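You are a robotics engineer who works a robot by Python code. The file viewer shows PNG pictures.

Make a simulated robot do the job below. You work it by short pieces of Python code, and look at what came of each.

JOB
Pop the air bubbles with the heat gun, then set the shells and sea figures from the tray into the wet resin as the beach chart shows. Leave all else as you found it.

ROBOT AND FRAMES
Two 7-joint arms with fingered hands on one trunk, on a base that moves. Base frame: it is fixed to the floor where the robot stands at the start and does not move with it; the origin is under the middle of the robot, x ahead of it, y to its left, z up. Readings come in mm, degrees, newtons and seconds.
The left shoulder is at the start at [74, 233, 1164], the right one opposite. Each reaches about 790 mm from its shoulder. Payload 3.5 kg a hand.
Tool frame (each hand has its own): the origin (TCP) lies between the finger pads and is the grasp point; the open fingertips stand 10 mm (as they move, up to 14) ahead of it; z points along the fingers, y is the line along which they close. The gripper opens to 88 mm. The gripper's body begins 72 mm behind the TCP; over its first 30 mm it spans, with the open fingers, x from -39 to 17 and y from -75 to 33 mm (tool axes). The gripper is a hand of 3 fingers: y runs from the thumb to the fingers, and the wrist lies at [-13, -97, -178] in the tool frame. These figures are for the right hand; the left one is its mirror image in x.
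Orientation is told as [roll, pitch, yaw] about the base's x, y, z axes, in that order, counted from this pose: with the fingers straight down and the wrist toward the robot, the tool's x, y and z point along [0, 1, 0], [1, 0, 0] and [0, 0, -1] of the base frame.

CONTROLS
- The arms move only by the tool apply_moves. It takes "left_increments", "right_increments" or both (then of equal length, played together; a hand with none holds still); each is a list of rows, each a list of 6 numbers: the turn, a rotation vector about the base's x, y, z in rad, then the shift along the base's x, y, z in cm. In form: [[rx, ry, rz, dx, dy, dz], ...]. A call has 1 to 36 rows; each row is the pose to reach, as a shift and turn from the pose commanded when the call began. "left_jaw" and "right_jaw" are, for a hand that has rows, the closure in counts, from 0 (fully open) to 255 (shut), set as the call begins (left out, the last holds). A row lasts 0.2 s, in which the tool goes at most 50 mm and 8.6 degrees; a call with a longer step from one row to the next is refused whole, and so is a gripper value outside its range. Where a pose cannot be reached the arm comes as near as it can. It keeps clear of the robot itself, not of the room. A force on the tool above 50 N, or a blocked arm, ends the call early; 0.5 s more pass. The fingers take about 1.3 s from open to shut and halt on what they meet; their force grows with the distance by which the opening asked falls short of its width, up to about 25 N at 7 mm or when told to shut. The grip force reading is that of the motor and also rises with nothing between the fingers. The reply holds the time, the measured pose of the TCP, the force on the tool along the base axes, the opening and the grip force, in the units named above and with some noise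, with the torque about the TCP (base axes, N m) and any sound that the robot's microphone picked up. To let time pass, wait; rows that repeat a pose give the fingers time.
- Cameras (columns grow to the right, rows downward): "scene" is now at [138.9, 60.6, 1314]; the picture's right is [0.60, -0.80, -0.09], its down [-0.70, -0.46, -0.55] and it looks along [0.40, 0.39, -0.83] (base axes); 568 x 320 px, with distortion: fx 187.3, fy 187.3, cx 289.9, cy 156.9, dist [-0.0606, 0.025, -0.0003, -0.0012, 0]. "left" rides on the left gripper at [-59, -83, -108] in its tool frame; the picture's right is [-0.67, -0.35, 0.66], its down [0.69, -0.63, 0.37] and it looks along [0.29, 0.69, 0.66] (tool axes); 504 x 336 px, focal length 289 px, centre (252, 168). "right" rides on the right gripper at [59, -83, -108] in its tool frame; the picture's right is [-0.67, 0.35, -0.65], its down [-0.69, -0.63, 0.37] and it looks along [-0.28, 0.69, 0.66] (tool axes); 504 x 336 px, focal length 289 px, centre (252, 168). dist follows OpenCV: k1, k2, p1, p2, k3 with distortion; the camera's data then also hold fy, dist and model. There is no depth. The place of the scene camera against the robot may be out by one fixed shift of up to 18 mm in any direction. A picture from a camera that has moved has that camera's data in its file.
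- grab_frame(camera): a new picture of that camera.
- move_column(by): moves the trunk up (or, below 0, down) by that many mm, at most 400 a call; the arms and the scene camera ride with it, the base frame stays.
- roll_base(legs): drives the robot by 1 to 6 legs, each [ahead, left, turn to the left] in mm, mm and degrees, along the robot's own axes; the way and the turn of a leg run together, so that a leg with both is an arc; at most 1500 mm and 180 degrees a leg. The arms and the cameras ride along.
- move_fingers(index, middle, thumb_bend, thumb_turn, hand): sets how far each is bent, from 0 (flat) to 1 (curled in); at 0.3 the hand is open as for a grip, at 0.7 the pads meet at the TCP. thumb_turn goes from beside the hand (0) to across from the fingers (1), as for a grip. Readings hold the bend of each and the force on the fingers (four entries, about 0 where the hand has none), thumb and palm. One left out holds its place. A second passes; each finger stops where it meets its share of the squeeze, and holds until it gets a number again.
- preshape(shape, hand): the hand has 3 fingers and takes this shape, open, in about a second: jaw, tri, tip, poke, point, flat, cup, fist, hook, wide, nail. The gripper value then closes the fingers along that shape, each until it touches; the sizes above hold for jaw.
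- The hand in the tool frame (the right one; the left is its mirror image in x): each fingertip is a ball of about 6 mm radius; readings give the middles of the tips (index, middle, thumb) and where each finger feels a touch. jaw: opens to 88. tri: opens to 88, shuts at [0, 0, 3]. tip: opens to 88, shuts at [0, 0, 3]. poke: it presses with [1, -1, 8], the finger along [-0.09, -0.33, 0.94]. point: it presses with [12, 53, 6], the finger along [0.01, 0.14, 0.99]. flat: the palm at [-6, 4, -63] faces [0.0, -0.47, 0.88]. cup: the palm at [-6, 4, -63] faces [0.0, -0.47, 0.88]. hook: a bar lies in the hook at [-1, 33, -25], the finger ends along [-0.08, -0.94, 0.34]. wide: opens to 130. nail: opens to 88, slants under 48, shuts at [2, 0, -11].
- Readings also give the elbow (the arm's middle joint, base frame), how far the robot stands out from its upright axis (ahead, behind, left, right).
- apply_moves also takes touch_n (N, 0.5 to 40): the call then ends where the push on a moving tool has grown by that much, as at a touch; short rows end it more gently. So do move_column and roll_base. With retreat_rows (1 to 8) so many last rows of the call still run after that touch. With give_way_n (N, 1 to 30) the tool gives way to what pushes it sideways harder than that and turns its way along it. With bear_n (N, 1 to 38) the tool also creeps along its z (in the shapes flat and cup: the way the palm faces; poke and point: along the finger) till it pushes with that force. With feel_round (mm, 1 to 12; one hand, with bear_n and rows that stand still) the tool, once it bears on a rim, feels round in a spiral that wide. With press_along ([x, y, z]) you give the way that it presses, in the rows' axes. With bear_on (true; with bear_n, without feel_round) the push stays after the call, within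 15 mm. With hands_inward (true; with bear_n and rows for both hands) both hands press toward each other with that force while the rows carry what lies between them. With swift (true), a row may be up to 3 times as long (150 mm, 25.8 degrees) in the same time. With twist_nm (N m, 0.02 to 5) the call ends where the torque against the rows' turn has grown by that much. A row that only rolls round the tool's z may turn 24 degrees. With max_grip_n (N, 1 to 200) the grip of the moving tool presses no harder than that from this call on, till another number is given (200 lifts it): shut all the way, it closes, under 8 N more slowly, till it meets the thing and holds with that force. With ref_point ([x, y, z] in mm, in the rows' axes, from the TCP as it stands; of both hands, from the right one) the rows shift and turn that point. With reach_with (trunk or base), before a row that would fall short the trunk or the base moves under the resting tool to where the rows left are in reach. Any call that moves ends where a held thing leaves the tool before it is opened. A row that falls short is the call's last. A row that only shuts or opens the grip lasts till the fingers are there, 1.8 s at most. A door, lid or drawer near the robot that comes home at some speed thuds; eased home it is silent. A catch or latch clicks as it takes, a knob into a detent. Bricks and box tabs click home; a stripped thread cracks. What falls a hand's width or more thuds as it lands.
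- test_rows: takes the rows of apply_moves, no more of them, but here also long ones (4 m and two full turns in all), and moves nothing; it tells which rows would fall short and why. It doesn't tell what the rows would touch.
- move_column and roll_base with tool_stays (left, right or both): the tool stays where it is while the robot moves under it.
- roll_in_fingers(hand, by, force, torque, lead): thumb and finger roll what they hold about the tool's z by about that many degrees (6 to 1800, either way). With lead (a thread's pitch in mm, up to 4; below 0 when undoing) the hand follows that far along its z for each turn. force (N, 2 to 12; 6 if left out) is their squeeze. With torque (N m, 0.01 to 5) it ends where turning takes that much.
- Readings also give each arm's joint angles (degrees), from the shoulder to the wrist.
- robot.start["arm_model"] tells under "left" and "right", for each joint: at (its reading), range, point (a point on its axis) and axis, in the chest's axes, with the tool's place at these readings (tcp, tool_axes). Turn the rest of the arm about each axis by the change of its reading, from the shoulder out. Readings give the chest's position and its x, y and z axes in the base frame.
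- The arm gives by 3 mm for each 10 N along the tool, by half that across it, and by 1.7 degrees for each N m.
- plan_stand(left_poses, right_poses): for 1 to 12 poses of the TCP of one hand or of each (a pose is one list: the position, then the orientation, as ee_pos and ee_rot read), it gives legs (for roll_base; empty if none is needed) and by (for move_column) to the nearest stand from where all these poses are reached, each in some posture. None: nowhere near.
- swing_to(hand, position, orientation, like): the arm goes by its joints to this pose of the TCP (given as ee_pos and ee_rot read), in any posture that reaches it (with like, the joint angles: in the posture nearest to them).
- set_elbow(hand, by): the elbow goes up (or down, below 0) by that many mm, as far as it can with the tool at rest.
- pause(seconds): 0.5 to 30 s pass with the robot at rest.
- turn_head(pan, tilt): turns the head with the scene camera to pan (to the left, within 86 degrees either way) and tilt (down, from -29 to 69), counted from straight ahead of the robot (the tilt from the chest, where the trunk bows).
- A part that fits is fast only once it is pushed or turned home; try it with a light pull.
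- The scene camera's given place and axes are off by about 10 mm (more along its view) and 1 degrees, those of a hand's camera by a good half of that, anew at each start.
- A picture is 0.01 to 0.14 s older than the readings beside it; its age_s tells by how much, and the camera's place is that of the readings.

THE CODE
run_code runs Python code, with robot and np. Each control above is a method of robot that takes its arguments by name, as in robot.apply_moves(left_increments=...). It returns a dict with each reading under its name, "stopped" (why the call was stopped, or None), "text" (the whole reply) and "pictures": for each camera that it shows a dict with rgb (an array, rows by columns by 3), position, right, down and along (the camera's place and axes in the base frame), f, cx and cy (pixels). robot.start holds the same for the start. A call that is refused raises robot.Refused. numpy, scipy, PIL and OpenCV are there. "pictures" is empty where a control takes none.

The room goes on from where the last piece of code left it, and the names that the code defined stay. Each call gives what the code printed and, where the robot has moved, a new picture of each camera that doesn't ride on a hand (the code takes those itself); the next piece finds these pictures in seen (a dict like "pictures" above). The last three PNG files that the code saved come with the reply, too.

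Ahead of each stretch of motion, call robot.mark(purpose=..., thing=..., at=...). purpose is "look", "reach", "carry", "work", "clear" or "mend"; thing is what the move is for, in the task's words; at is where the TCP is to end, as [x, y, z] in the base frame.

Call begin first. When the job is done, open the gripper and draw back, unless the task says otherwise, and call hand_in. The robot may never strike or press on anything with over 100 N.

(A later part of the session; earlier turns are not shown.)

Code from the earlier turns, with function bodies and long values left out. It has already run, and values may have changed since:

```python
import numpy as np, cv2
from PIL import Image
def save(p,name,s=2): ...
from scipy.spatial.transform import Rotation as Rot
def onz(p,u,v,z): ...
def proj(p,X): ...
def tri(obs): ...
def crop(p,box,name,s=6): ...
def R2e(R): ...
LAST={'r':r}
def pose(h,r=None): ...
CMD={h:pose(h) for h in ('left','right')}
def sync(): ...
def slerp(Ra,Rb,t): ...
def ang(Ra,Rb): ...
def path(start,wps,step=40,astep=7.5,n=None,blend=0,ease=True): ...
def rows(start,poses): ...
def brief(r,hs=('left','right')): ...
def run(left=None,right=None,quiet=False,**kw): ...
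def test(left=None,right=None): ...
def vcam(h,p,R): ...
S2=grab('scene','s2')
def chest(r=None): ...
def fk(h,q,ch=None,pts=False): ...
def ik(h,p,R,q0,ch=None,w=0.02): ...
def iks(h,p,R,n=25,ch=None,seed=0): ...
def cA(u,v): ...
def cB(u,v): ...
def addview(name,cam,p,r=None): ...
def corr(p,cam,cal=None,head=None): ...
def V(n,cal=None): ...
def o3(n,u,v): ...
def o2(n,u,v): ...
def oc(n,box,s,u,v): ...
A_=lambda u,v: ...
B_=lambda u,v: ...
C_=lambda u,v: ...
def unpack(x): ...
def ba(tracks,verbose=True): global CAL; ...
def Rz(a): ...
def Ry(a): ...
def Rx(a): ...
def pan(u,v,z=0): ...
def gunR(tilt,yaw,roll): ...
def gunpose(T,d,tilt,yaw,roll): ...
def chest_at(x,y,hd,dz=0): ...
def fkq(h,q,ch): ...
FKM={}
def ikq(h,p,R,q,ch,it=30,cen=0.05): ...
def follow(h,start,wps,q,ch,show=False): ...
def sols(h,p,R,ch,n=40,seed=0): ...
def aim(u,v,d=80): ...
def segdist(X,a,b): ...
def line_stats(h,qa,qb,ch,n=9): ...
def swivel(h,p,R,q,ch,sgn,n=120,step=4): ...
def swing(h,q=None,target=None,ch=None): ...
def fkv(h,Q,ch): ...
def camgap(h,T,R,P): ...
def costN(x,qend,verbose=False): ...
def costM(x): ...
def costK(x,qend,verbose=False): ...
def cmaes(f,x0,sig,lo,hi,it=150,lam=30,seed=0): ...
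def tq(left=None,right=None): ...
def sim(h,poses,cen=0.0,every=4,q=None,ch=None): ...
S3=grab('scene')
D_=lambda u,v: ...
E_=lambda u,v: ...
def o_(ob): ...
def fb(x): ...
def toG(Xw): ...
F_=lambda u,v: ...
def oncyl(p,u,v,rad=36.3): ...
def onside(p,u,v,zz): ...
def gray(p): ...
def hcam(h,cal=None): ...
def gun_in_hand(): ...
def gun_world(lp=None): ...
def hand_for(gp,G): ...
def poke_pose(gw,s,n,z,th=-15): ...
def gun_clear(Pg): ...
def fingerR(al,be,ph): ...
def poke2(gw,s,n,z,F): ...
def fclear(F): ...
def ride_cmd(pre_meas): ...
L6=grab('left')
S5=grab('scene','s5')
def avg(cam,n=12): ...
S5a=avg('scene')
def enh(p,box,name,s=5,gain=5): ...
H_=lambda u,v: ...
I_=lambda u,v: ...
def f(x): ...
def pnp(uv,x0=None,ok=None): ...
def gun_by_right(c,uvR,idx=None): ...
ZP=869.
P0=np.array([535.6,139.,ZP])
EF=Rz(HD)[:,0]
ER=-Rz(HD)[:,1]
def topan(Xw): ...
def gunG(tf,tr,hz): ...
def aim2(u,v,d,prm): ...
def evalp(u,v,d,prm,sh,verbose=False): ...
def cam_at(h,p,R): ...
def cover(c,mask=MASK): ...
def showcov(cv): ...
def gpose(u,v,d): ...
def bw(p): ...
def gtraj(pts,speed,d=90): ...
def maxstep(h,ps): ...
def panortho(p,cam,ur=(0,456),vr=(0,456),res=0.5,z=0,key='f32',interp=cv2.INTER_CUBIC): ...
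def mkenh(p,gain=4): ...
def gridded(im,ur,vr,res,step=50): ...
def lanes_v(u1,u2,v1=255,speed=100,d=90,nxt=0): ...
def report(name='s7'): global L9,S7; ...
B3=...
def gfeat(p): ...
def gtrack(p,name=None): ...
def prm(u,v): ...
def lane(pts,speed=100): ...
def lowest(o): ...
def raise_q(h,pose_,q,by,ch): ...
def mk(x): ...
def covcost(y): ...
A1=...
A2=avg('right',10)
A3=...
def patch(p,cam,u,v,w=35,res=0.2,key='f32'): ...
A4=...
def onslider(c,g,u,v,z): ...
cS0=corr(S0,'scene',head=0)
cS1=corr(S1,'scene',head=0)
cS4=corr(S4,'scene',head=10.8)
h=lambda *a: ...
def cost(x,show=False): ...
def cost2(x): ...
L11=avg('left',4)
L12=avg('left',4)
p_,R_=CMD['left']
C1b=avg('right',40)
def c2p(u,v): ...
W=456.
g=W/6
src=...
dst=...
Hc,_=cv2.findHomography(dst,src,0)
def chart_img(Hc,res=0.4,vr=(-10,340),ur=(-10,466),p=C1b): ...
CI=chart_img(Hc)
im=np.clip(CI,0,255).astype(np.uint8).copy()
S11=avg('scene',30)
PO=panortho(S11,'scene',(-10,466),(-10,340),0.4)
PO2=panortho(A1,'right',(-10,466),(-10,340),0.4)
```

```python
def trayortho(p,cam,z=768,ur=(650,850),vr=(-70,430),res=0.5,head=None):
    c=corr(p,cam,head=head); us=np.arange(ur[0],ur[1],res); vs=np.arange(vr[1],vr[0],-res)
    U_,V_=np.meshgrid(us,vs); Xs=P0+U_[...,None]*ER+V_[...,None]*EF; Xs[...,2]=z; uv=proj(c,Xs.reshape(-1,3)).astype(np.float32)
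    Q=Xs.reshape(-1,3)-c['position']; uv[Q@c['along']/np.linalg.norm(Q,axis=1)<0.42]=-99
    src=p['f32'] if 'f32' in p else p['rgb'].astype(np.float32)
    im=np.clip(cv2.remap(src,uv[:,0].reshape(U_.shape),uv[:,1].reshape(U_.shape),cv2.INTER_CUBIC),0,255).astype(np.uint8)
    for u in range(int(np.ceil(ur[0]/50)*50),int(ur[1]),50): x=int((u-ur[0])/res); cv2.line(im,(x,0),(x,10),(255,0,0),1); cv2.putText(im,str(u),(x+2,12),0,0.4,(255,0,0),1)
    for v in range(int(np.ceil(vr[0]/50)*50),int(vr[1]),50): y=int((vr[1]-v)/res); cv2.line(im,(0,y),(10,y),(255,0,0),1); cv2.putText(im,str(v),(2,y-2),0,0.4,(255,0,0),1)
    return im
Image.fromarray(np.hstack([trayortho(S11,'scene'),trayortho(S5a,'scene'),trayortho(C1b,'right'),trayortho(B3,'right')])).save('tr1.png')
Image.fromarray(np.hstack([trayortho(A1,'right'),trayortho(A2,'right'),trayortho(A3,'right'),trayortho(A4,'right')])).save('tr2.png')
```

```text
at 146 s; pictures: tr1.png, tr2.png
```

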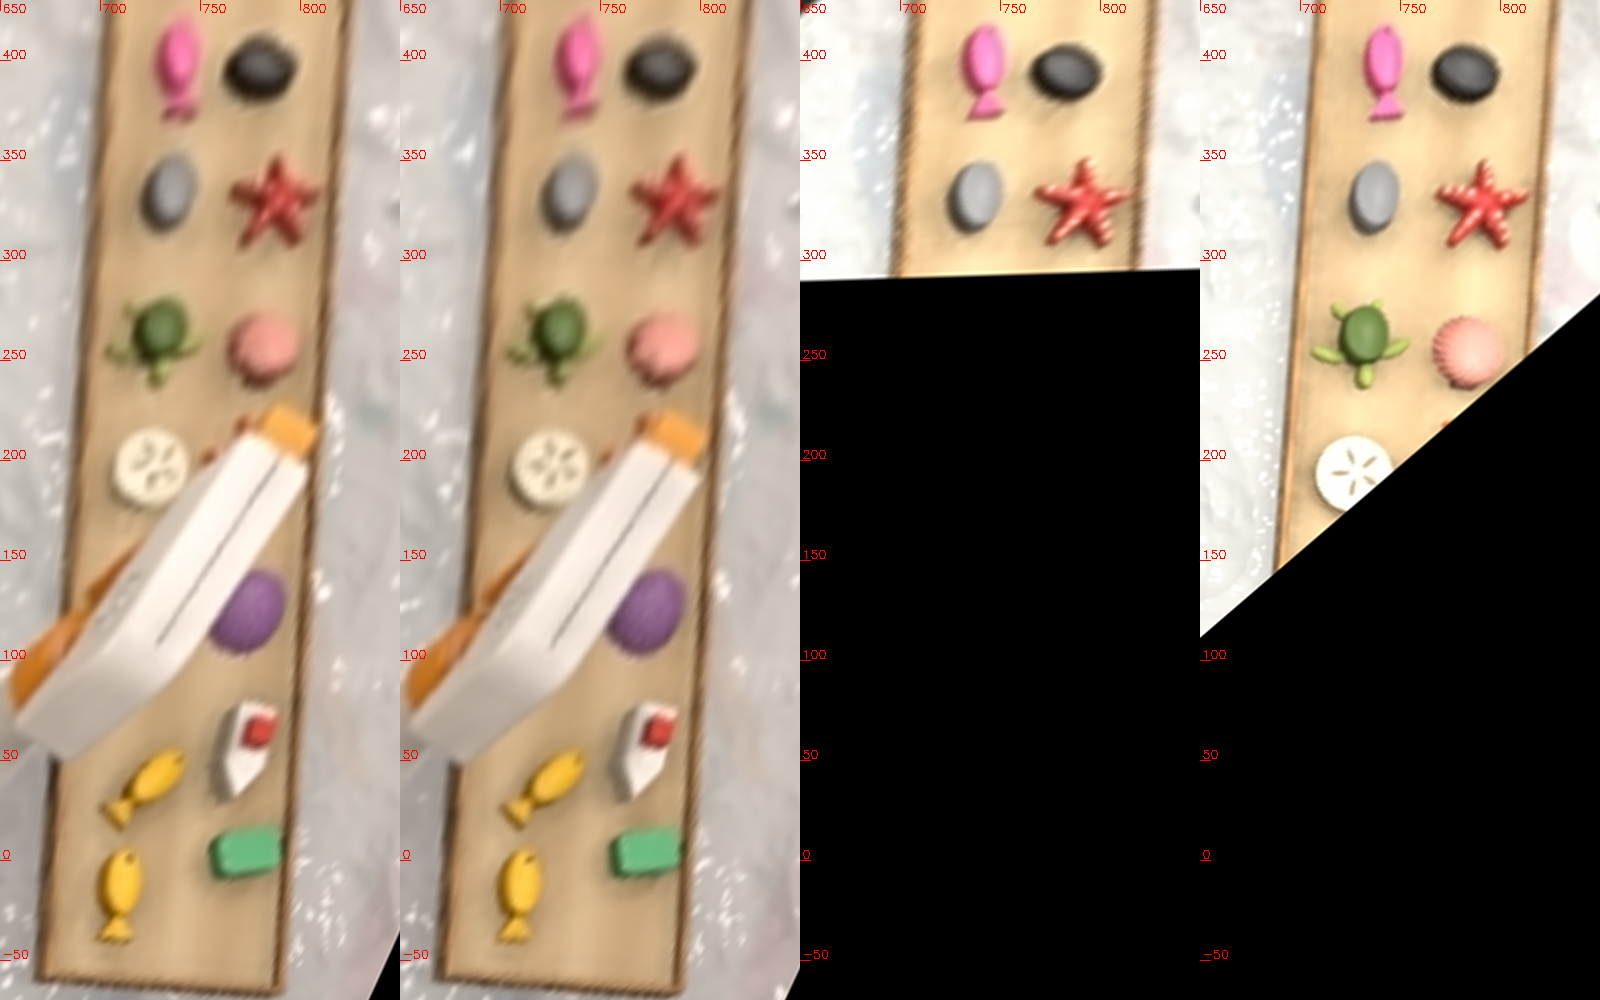

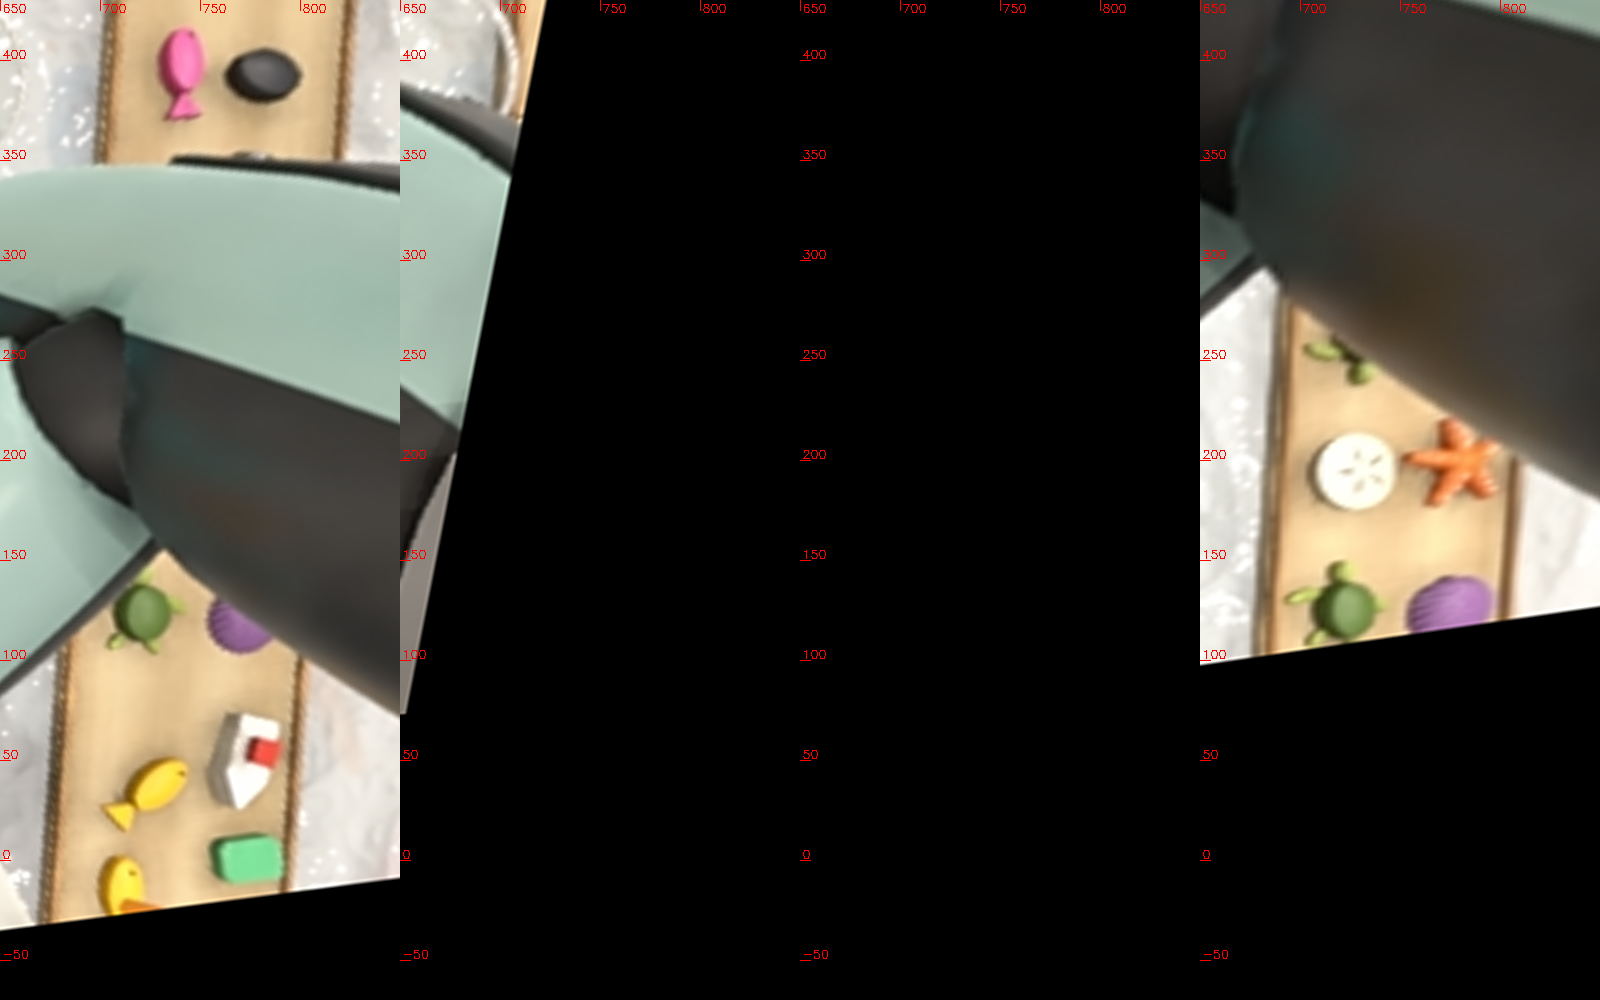

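```python
m=robot.start['arm_model']['right']
for k in m: print(k,np.round(m[k],3).tolist() if k!='slides' else m[k])
q=np.array(LAST['r']['right_joint angles']); a,B_,P,Ax=fkq('right',q,chest()); print(P.round(),Ax.round(2),a.round(),np.linalg.norm(np.diff(P,axis=0),axis=1).round())
print((P-a)@B_,(Ax@B_).round(2))
print(robot.start['right_joint angles'],robot.start['right_ee_pos'],robot.start['right_ee_rot'])
Image.fromarray(np.hstack([trayortho(S11,'scene',vr=(330,530)),trayortho(C1b,'right',vr=(330,530)),trayortho(B3,'right',vr=(330,530)),trayortho(A1,'right',vr=(330,530))])).save('tr1.png')
save(S11,'S11.png',3)
```

```text
at [122.42, 27.97, -100.91, 132.44, -144.56, 95.15, -72.66]
range [[-66.0, 170.0], [-23.0, 147.0], [-147.0, 147.0], [2.0, 144.0], [-164.0, 164.0], [-164.0, 164.0], [-172.0, 172.0]]
point [[36.3, -174.0, 0.7], [53.1, -232.4, 29.9], [127.8, -234.5, 80.6], [309.7, -213.4, 188.9], [298.7, -133.8, 136.5], [227.1, -1.1, 13.9], [266.1, -1.0, -24.8]]
axis [[-0.001, -0.956, 0.295], [0.539, -0.249, -0.805], [0.828, -0.024, 0.561], [-0.499, 0.428, 0.754], [-0.368, 0.683, -0.631], [-0.226, -0.258, -0.939], [0.71, 0.001, -0.704]]
slides [False, False, False, False, False, False, False]
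tcp [348.5, 11.8, -148.2]
tool_axes [[-0.001, 1.0, 0.001], [0.99, 0.0, 0.144], [0.144, 0.001, -0.99]]
[[ 309. -397. 1134.]
 [ 341. -451. 1159.]
 [ 413. -491. 1197.]
 [ 593. -557. 1290.]
 [ 603. -461. 1292.]
 [ 569. -271. 1269.]
 [ 616. -256. 1244.]] [[ 0.22 -0.93  0.29]
 [ 0.37 -0.2  -0.91]
 [ 0.8  -0.44  0.42]
 [-0.45  0.03  0.89]
 [-0.17  0.98 -0.12]
 [-0.03  0.4  -0.92]
 [ 0.85  0.28 -0.45]] [ 723. -190. 1165.] [ 67.  90. 213.  96. 194.  55.]
[[-200.53075059 -349.42570745 -231.81293308]
 [-229.99495549 -300.28862682 -267.35068325]
 [-239.09542009 -213.73020639 -291.43824646]
 [-235.88679183   -5.26896585 -333.83138759]
 [-155.78412731  -16.97505698 -282.37256166]
 [ -12.70243671  -96.81256664 -177.88909639]
 [ -12.65269031  -63.78581193 -133.98265022]] [[-0.6   0.5  -0.63]
 [-0.67  0.13  0.73]
 [-0.1   0.96 -0.27]
 [ 0.51 -0.18 -0.84]
 [ 0.74 -0.41  0.54]
 [-0.19 -0.37  0.91]
 [-0.    0.6   0.8 ]]
[122.4, 28.0, -100.9, 132.4, -144.6, 95.1, -72.7] [342.7, 13.9, 948.4] [-0.1, 0.1, 0.0]
at 146 s; pictures: tr1.png, S11.png
```

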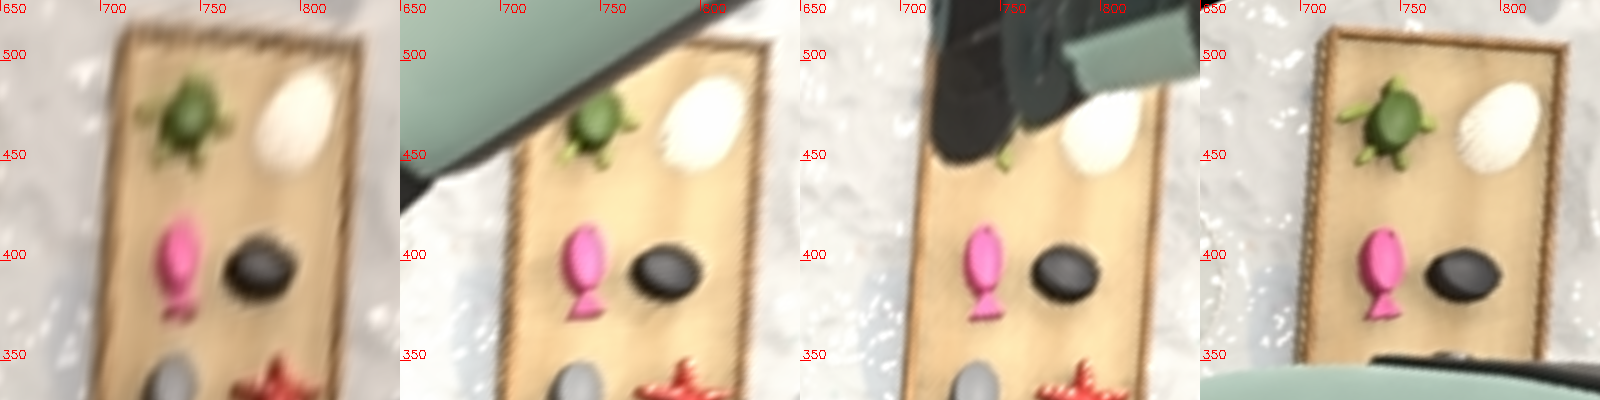

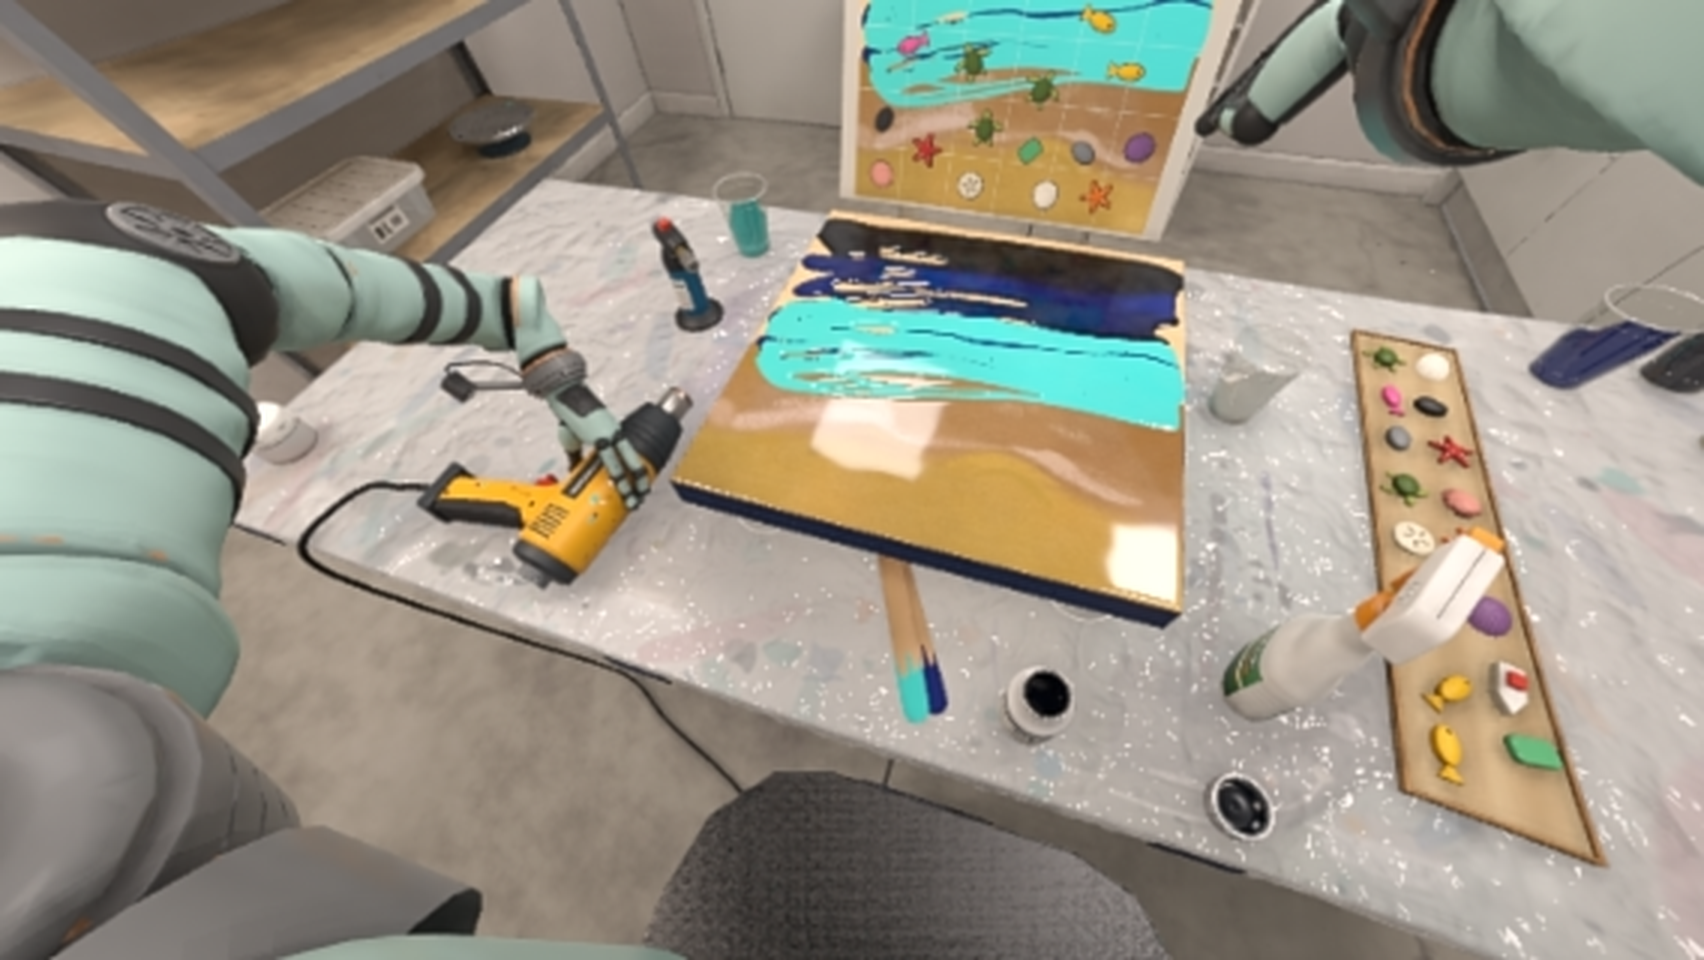

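```python
print(robot.start['stands out'],LAST['r']['stands out'])
cS=corr(S11,'scene'); 
bx,by_,bh=LAST['r']['robot x, y, heading']
def tobase(X): return Rz(-bh)@(np.array(X)-[bx,by_,0])
out=[(645,950),(690,830),(760,775),(830,772),(930,795),(1040,825),(1110,870),(1165,955)]
for z in (700,760,850,900):
    print(z,[tobase(onz(cS,u/3,v/3,z))[:2].round().tolist() for u,v in out])
print('edge',[topan(onz(cS,u/3,v/3,758)).round().tolist() for u,v in [(240,515),(630,660),(1200,855),(1500,945)]])
print('far edge',[topan(onz(cS,u/3,v/3,758)).round().tolist() for u,v in [(545,182),(820,212),(1200,272),(1560,320)]])
print('base',topan([bx,by_,0]),'cam',tobase(cS['position']))
# table legs
print('leg foot R',topan(onz(cS1,740/2,457/2,0)),topan(onz(cS1,880/2,355/2,0)), 'L',topan(onz(cS0,545/2,397/2,0)),topan(onz(cS0,985/2,588/2,0)))
save(L6,'a.png',2); save(S5,'b.png',2); save(S3,'c.png',2)
```

```text
[444.0, 265.0, 507.0, 298.0] [538.0, 252.0, 583.0, 445.0]
700 [[21.0, 212.0], [112.0, 216.0], [175.0, 171.0], [198.0, 107.0], [207.0, 10.0], [212.0, -92.0], [195.0, -156.0], [150.0, -204.0]]
760 [[35.0, 194.0], [118.0, 197.0], [174.0, 157.0], [195.0, 99.0], [203.0, 12.0], [208.0, -80.0], [193.0, -138.0], [151.0, -181.0]]
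850 [[57.0, 166.0], [126.0, 169.0], [173.0, 135.0], [190.0, 87.0], [197.0, 14.0], [201.0, -62.0], [189.0, -110.0], [154.0, -146.0]]
900 [[70.0, 151.0], [131.0, 153.0], [173.0, 123.0], [188.0, 80.0], [194.0, 16.0], [198.0, -52.0], [186.0, -95.0], [156.0, -127.0]]
edge [[-569.0, -141.0, -111.0], [-8.0, -149.0, -111.0], [519.0, -153.0, -111.0], [718.0, -142.0, -111.0]]
far edge [[-658.0, 599.0, -111.0], [-90.0, 613.0, -111.0], [523.0, 603.0, -111.0], [979.0, 613.0, -111.0]]
base [ 312.94721874 -376.44925061 -869.        ] cam [ 168.23712422   26.87113252 1302.32326728]
leg foot R [ 927.78247562  -62.36042685 -869.        ] [1916.95741169   71.08435792 -869.        ] L [-428.62062323  -56.21029871 -869.        ] [ 926.98987382  -45.79839521 -869.        ]
at 146 s; pictures: a.png, b.png, c.png
```

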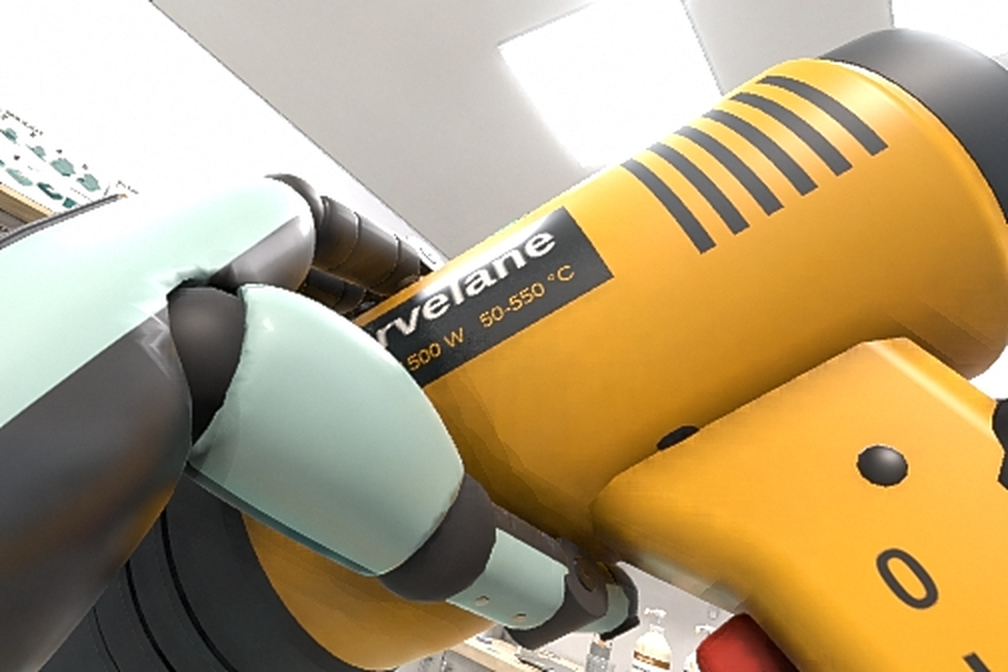

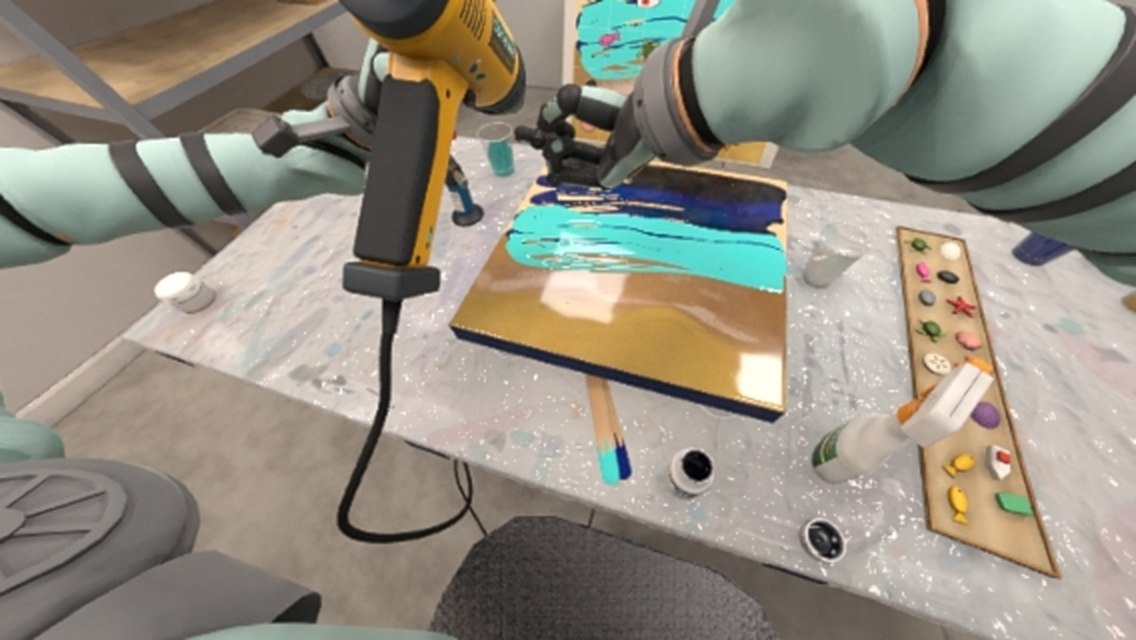

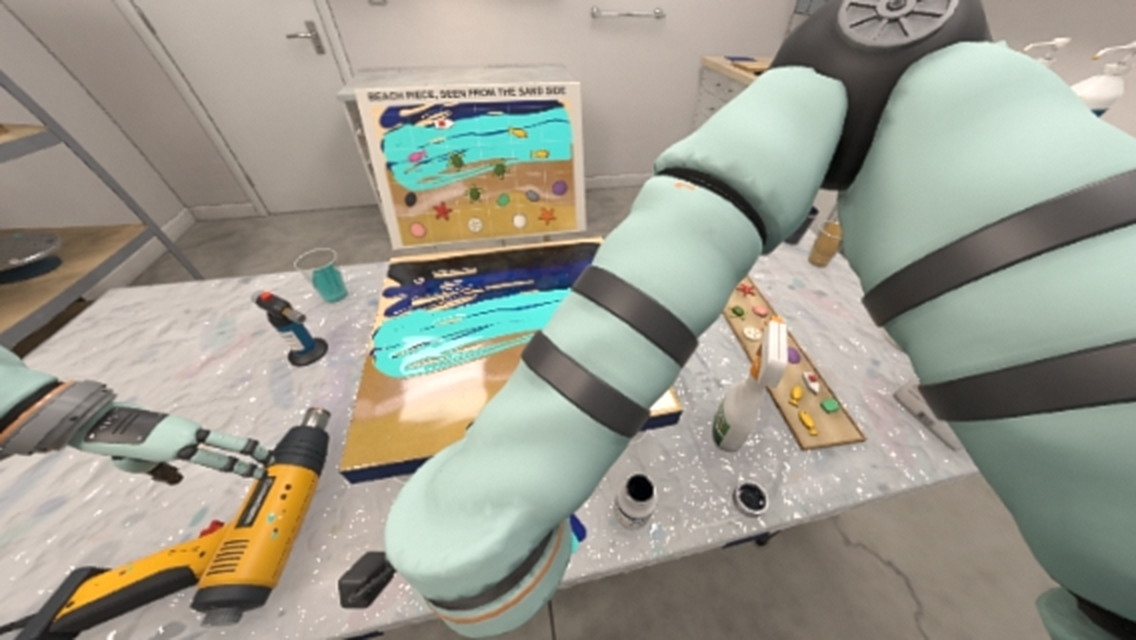

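```python
save(A1,'a.png',2); save(A2,'b.png',2); save(B3,'c.png',2)
```

```text
at 146 s; pictures: a.png, b.png, c.png
```

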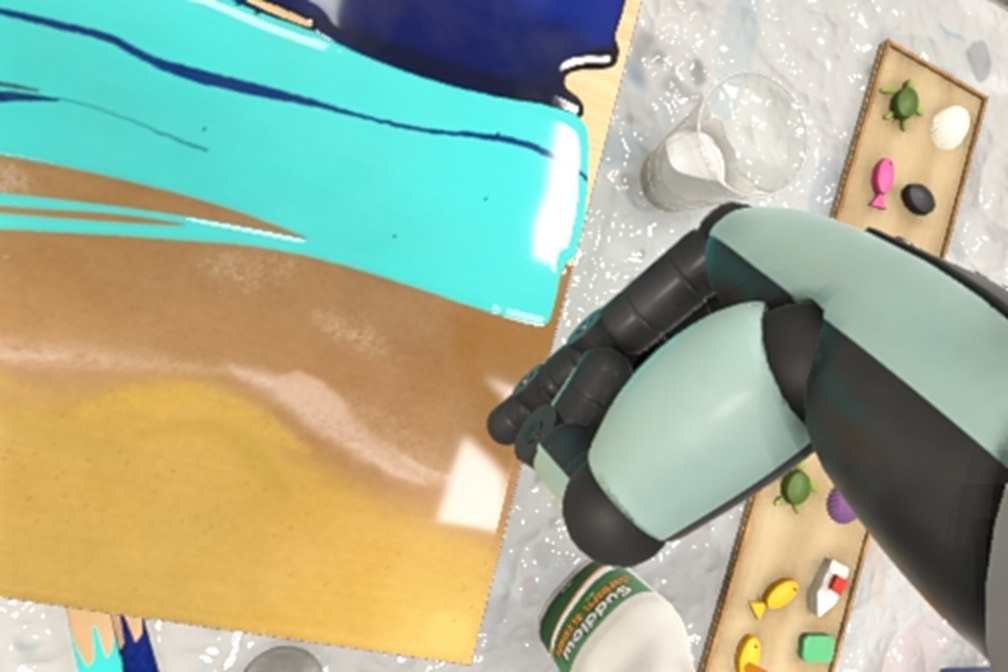

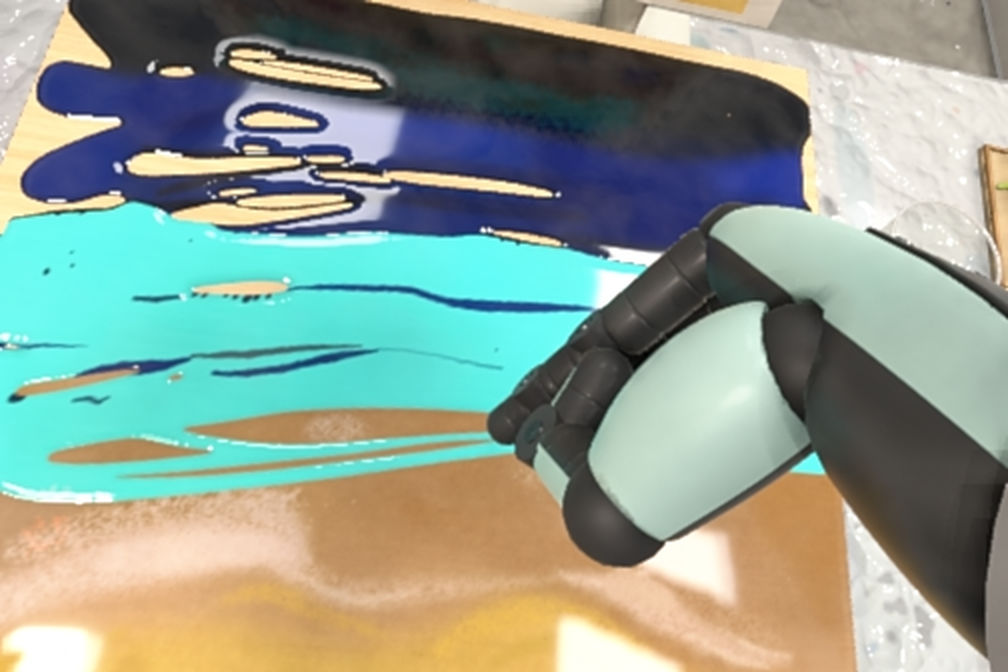

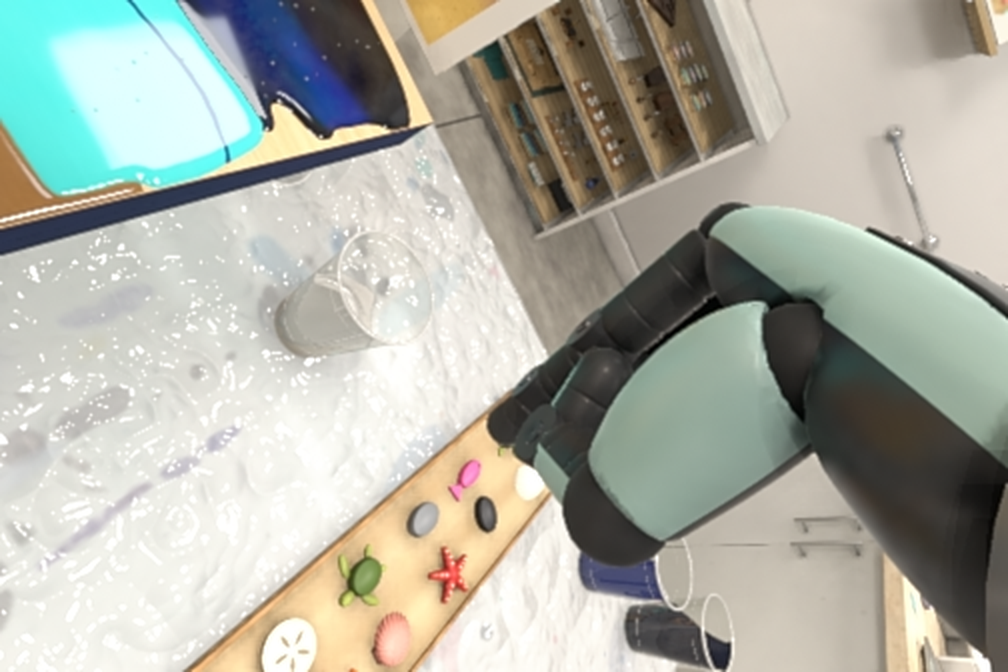

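```python
cA1=corr(A1,'right'); cB3=corr(B3,'right'); cL11=corr(L11,'left'); cS3=V('S3'); cS1=V('S1'); cC1=corr(C1b,'right')
t3=lambda *a:[x/3-1/3 for x in a]
def T(name,*obs):
    X,e=tri(list(obs)); print(name,topan(X).round()+[0,0,ZP],e); return X
T('cup rim',(cA1,*h(755,135)),(cB3,*h(385,288)),(cS,*t3(1265,368)))
print('cup base',topan(onz(cA1,*h(678,175),759)).round(), 'rim dia',np.linalg.norm(onz(cA1,*h(700,130),880)-onz(cA1,*h(810,140),880)))
T('bottle nozzle tip top',(cS,*t3(1494,533)),(cS3,*h(779,316)),(cS4,*h(779,316)),(corr(S2,'scene',head=11),250+690/5,795/5))
print('bottle base',topan(onz(cS,*t3(1262,680),765)).round(),topan(onz(cS3,*h(732,432),765)).round(),topan(onz(cA1,*h(590,615),765)).round())
for z in (960,975,990,1005,1020):
    print(z,'nozzle',topan(onz(cS,*t3(1494,538),z)).round()[:2],'rear',topan(onz(cS,*t3(1412,648),z)).round()[:2],'| S3',topan(onz(cS3,*h(779,318),z)).round()[:2],topan(onz(cS3,*h(774,378),z)).round()[:2])
print('blue cup base',topan(onz(cS,*t3(1560,370),760)).round(),'paper roll',topan(onz(cS1,*h(835,255),760)).round(), 'gloves/box',topan(onz(cS1,*h(845,300),760)).round())
crop(L11,(100,0,260,110),'a.png',6); crop(S11,(390,160,520,260),'b.png',8); save(L12,'c.png',2)
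```

```text
cup rim [556. 339. 844.] [7.1, 7.0, 10.9]
cup base [ 559.  340. -110.] rim dia 74.12507701922677
bottle nozzle tip top [592.  47. 985.] [1.3, 1.6, 0.3, 3.0]
bottle base [ 568.    2. -104.] [ 570.   -4. -104.] [ 571.   -5. -104.]
960 nozzle [616.  64.] rear [552. -30.] | S3 [617.  65.] [547. -31.]
975 nozzle [602.  52.] rear [540. -38.] | S3 [602.  52.] [534. -40.]
990 nozzle [587.  41.] rear [528. -46.] | S3 [587.  40.] [522. -48.]
1005 nozzle [573.  29.] rear [517. -53.] | S3 [572.  27.] [509. -57.]
1020 nozzle [558.  17.] rear [505. -61.] | S3 [556.  15.] [497. -66.]
blue cup base [ 947.  509. -109.] paper roll [1101.  116. -109.] gloves/box [ 960.  -32. -109.]
at 146 s; pictures: a.png, b.png, c.png
```

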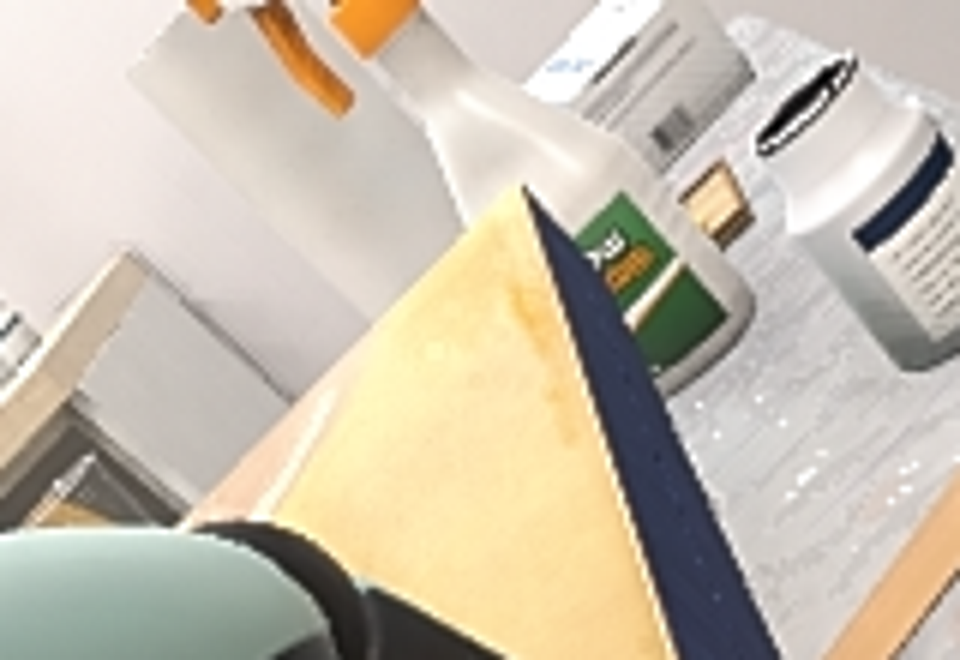

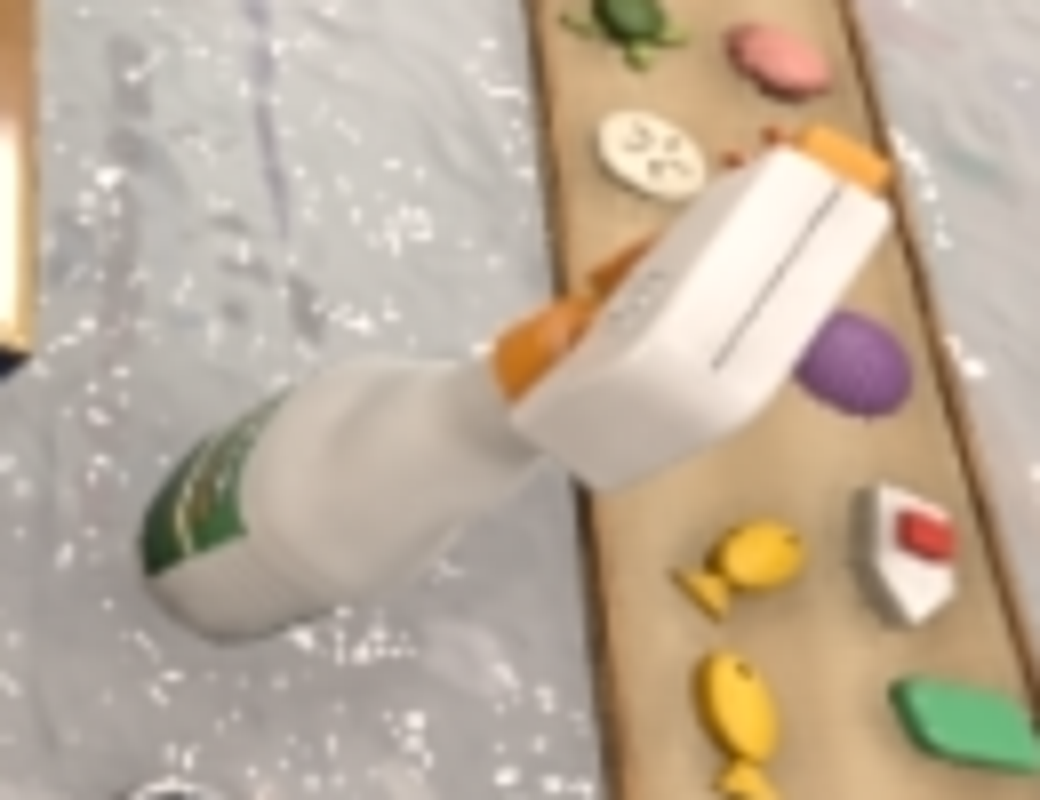

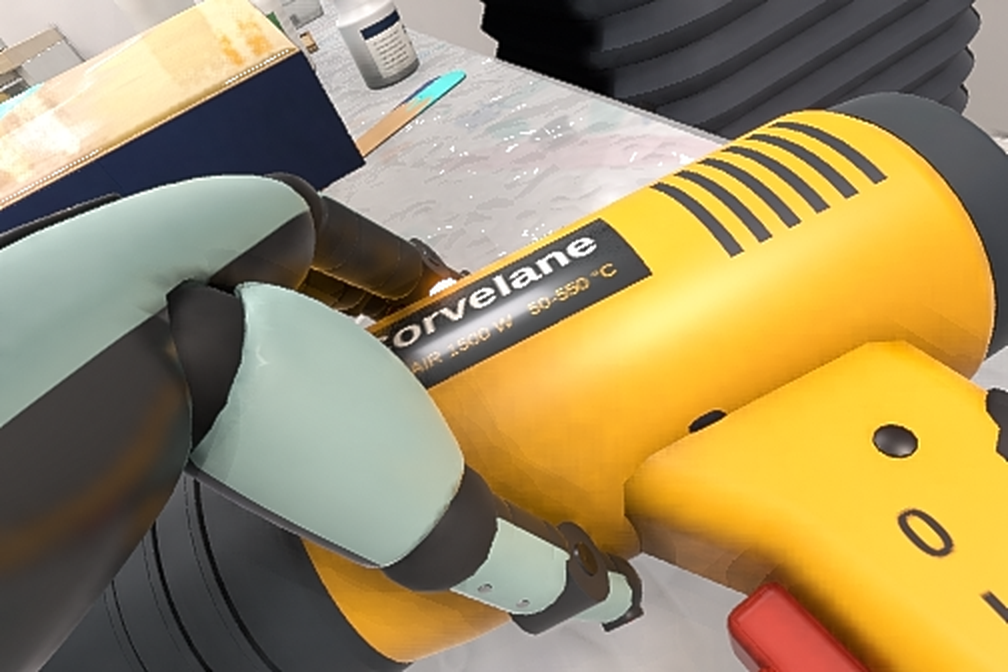

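```python
MR=FKM['right']; RG=MR['rg']; AT=np.array(MR['at'])
def rotb(i,qi):
    a,p,K,K2=MR['j'][i]; th=np.radians(qi-AT[i])[:,None,None]
    return np.eye(3)+np.sin(th)*K+(1-np.cos(th))*K2
def fkb(Q,n=7):
    N=len(Q); R=np.tile(np.eye(3),(N,1,1)); t=np.zeros((N,3)); P=[];Ax=[]
    for i in range(n):
        a,p,K,K2=MR['j'][i]; P.append(R@p+t); Ax.append(R@a); Ri=rotb(i,Q[:,i]); t=np.einsum('nij,nj->ni',R,p-Ri@p)+t; R=R@Ri
    return R,t,np.stack(P,1),np.stack(Ax,1)
W0=MR['j'][5][1]; WT=MR['T'].T@(W0-MR['tcp'])
a5,a6,a7=[MR['j'][i][0] for i in (4,5,6)]
# wrist zero
q6z=AT[5]-np.degrees(np.arctan2(np.cross(a5,a7)@a6,a5@a7)); print('q6 straight at',q6z,WT)
E5=np.array([np.cross(a6,a5),a6,a5]).T; E5,_=np.linalg.qr(E5); E5*=np.sign(np.sum(E5*np.array([np.cross(a6,a5),a6,a5]).T,0))
R60=Rot.from_rotvec(a6*np.radians(AT[5]-q6z)).as_matrix()
wrap=lambda x:(x+180)%360-180
def allik(p,R,ch,q3s=np.arange(-140,61,10.)):
    cp,cR=ch; Wc=cR.T@(p+R@WT-cp); Rc=cR.T@R; N=len(q3s)
    d=np.linalg.norm(Wc-[45,-232,25]); Q=np.zeros((N,4)); Q[:,2]=q3s; Q[:,0]=60-0.3*q3s; Q[:,1]=50; Q[:,3]=np.degrees(2*np.arccos(min(d/600,0.97)))
    for k in range(25):
        R4,t,P,Ax=fkb(Q,4); Wq=R4@W0+t; e=Wc-Wq
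        J=np.cross(Ax,Wq[:,None]-P)[:,[0,1,3]].transpose(0,2,1)*np.pi/180
        dq=np.einsum('nji,nj->ni',J,np.linalg.solve(J@J.transpose(0,2,1)+0.02*np.eye(3),e[...,None])[...,0])
        dq*=np.minimum(1,25/np.maximum(np.abs(dq).max(1),1e-6))[:,None]; Q[:,[0,1,3]]+=dq; Q=np.clip(Q,RG[:4,0],RG[:4,1])
        if np.abs(dq).max()<0.02: break
    R4,t,P,Ax=fkb(Q,4); ok=np.linalg.norm(Wc-R4@W0-t,axis=1)<1.5
    if not ok.any(): return np.zeros((0,7))
    Q=Q[ok]; M=E5.T@R4[ok].transpose(0,2,1)@Rc@MR['T'].T@R60@E5
    eu=Rot.from_matrix(M).as_euler('ZYZ',degrees=True)
    A=np.c_[Q,wrap(eu[:,0]+AT[4]),eu[:,1]+q6z,wrap(eu[:,2]+AT[6])]; B_=np.c_[Q,wrap(eu[:,0]+AT[4]+180),-eu[:,1]+q6z,wrap(eu[:,2]+AT[6]+180)]
    return np.r_[A,B_]
Q=allik(*pose('right'),chest()); print(Q.round()); print(fkq('right',Q[3],chest())[0],fkq('right',Q[-3],chest())[0],pose('right')[0])
```

```text
q6 straight at 18.906490996431174 [ -12.71148467  -96.81686399 -177.89236354]
[[ 167.   45. -140.  126. -145.   74.  -30.]
 [ 159.   52. -130.  126. -146.   77.  -41.]
 [ 151.   57. -120.  127. -148.   80.  -49.]
 [ 143.   60. -110.  127. -149.   82.  -57.]
 [ 134.   62. -100.  127. -150.   83.  -63.]
 [ 126.   62.  -90.  127. -152.   85.  -70.]
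 [ 117.   62.  -80.  127. -153.   86.  -76.]
 [ 109.   60.  -70.  127. -155.   88.  -83.]
 [ 100.   57.  -60.  127. -158.   89.  -90.]
 [  92.   52.  -50.  126. -160.   89.  -98.]
 [  84.   45.  -40.  126. -164.   90. -108.]
 [  77.   34.  -30.  125. -169.   89. -120.]
 [  71.   21.  -20.  125. -175.   87. -134.]
 [  67.    3.  -10.  125.  179.   83. -151.]
 [  65.  -15.    0.  125.  175.   77. -168.]
 [ 167.   45. -140.  126.   35.  -36.  150.]
 [ 159.   52. -130.  126.   34.  -39.  139.]
 [ 151.   57. -120.  127.   32.  -42.  131.]
 [ 143.   60. -110.  127.   31.  -44.  123.]
 [ 134.   62. -100.  127.   30.  -45.  117.]
 [ 126.   62.  -90.  127.   28.  -47.  110.]
 [ 117.   62.  -80.  127.   27.  -48.  104.]
 [ 109.   60.  -70.  127.   25.  -50.   97.]
 [ 100.   57.  -60.  127.   22.  -51.   90.]
 [  92.   52.  -50.  126.   20.  -52.   82.]
 [  84.   45.  -40.  126.   16.  -52.   72.]
 [  77.   34.  -30.  125.   11.  -51.   60.]
 [  71.   21.  -20.  125.    5.  -49.   46.]
 [  67.    3.  -10.  125.   -1.  -45.   29.]
 [  65.  -15.    0.  125.   -5.  -39.   12.]]
[ 740.83460586 -207.48479179 1170.55418781] [ 673.59729101 -132.90878838 1379.20996047] [ 727.  -188.  1162.3]
at 146 s; pictures: none, as the robot has not moved
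```

```python
def sub1(a,x,y):
    xp=x-(x@a)[:,None]*a; yp=y-(y@a)[:,None]*a
    return np.degrees(np.arctan2(np.cross(xp,yp)@a,np.sum(xp*yp,1)))
q6z=AT[5]+sub1(a6,a7[None],a5[None])[0]; print(q6z,a5@a6,a6@a7)
def allik(p,R,ch,q3s=np.arange(-140,41,10.)):
    cp,cR=ch; Wc=cR.T@(p+R@WT-cp); Rc=cR.T@R; N=len(q3s)
    d=np.linalg.norm(Wc-[45,-232,25])
    if d>625: return np.zeros((0,7))
    Q=np.zeros((N,4)); Q[:,2]=q3s; Q[:,0]=60-0.3*q3s; Q[:,1]=50; Q[:,3]=np.degrees(2*np.arccos(min(d/600,0.97)))
    for k in range(25):
        R4,t,P,Ax=fkb(Q,4); Wq=R4@W0+t; e=Wc-Wq
        J=np.cross(Ax,Wq[:,None]-P)[:,[0,1,3]].transpose(0,2,1)*np.pi/180
        dq=np.einsum('nji,nj->ni',J,np.linalg.solve(J@J.transpose(0,2,1)+0.02*np.eye(3),e[...,None])[...,0])
        dq*=np.minimum(1,25/np.maximum(np.abs(dq).max(1),1e-6))[:,None]; Qo=Q.copy(); Q[:,[0,1,3]]+=dq; Q=np.clip(Q,RG[:4,0],RG[:4,1])
        if np.abs(Q-Qo).max()<0.05: break
    R4,t,P,Ax=fkb(Q,4); ok=np.linalg.norm(Wc-R4@W0-t,axis=1)<1.5
    M=R4.transpose(0,2,1)@Rc@MR['T'].T; d7=M@a7; c6=(d7@a5-(a5@a6)*(a6@a7))/np.sqrt((1-(a5@a6)**2)*(1-(a6@a7)**2)); ok&=c6>-1
    if not ok.any(): return np.zeros((0,7))
    Q=Q[ok];M=M[ok];d7=d7[ok]; t6=np.degrees(np.arccos(np.clip(c6[ok],-1,1))); out=[]
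    for s in (1,-1):
        q6=q6z+s*t6; R6=rotb(5,q6); q5=wrap(AT[4]+sub1(a5,R6@a7,d7)); R7=(rotb(4,q5)@R6).transpose(0,2,1)@M
        x=np.cross(a7,a6); q7=wrap(AT[6]+sub1(a7,np.tile(x,(len(Q),1)),R7@x)); out.append(np.c_[Q,q5,q6,q7])
    return np.concatenate(out)
Q=allik(*pose('right'),chest()); print(Q[4:10].round(),Q[-12:-6].round()); print(fkq('right',Q[3],chest())[0],fkq('right',Q[-3],chest())[0],pose('right')[0],LAST['r']['right_joint angles'])
print(chest(),robot.start['chest position'],robot.start['chest axes'])
```

```text
-0.0015001345173999425 0.5001999836097951 0.5001214832720455
[[ 134.   62. -100.  127. -148.   80.  -63.]
 [ 126.   62.  -90.  127. -152.   87.  -70.]
 [ 117.   62.  -80.  127. -156.   94.  -77.]
 [ 109.   60.  -70.  127. -161.  101.  -85.]
 [ 100.   57.  -60.  127. -168.  110.  -94.]
 [  92.   52.  -50.  126. -177.  119. -105.]] [[ 143.   60. -110.  127.   76.  -73.  165.]
 [ 134.   62. -100.  127.   77.  -80.  163.]
 [ 126.   62.  -90.  127.   79.  -87.  161.]
 [ 117.   62.  -80.  127.   80.  -94.  160.]
 [ 109.   60.  -70.  127.   82. -101.  158.]
 [ 100.   57.  -60.  127.   83. -110.  157.]]
[ 726.98171174 -188.03296374 1162.28347423] [ 727.03939573 -188.11820046 1162.34599504] [ 727.  -188.  1162.3] [117.1, 62.0, -79.1, 127.7, -156.4, 95.2, -77.2]
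(array([ 240.7, -233.3, 1139.1]), array([[ 9.708e-01, -1.877e-01,  1.493e-01],
       [ 1.854e-01,  9.822e-01,  2.900e-02],
       [-1.521e-01, -5.000e-04,  9.884e-01]])) [16.2, 1.0, 1147.5] [[0.9898, -0.0001, -0.1428], [0.0, 1.0, -0.0009], [0.1428, 0.0009, 0.9898]]
at 146 s; pictures: none, as the robot has not moved
```

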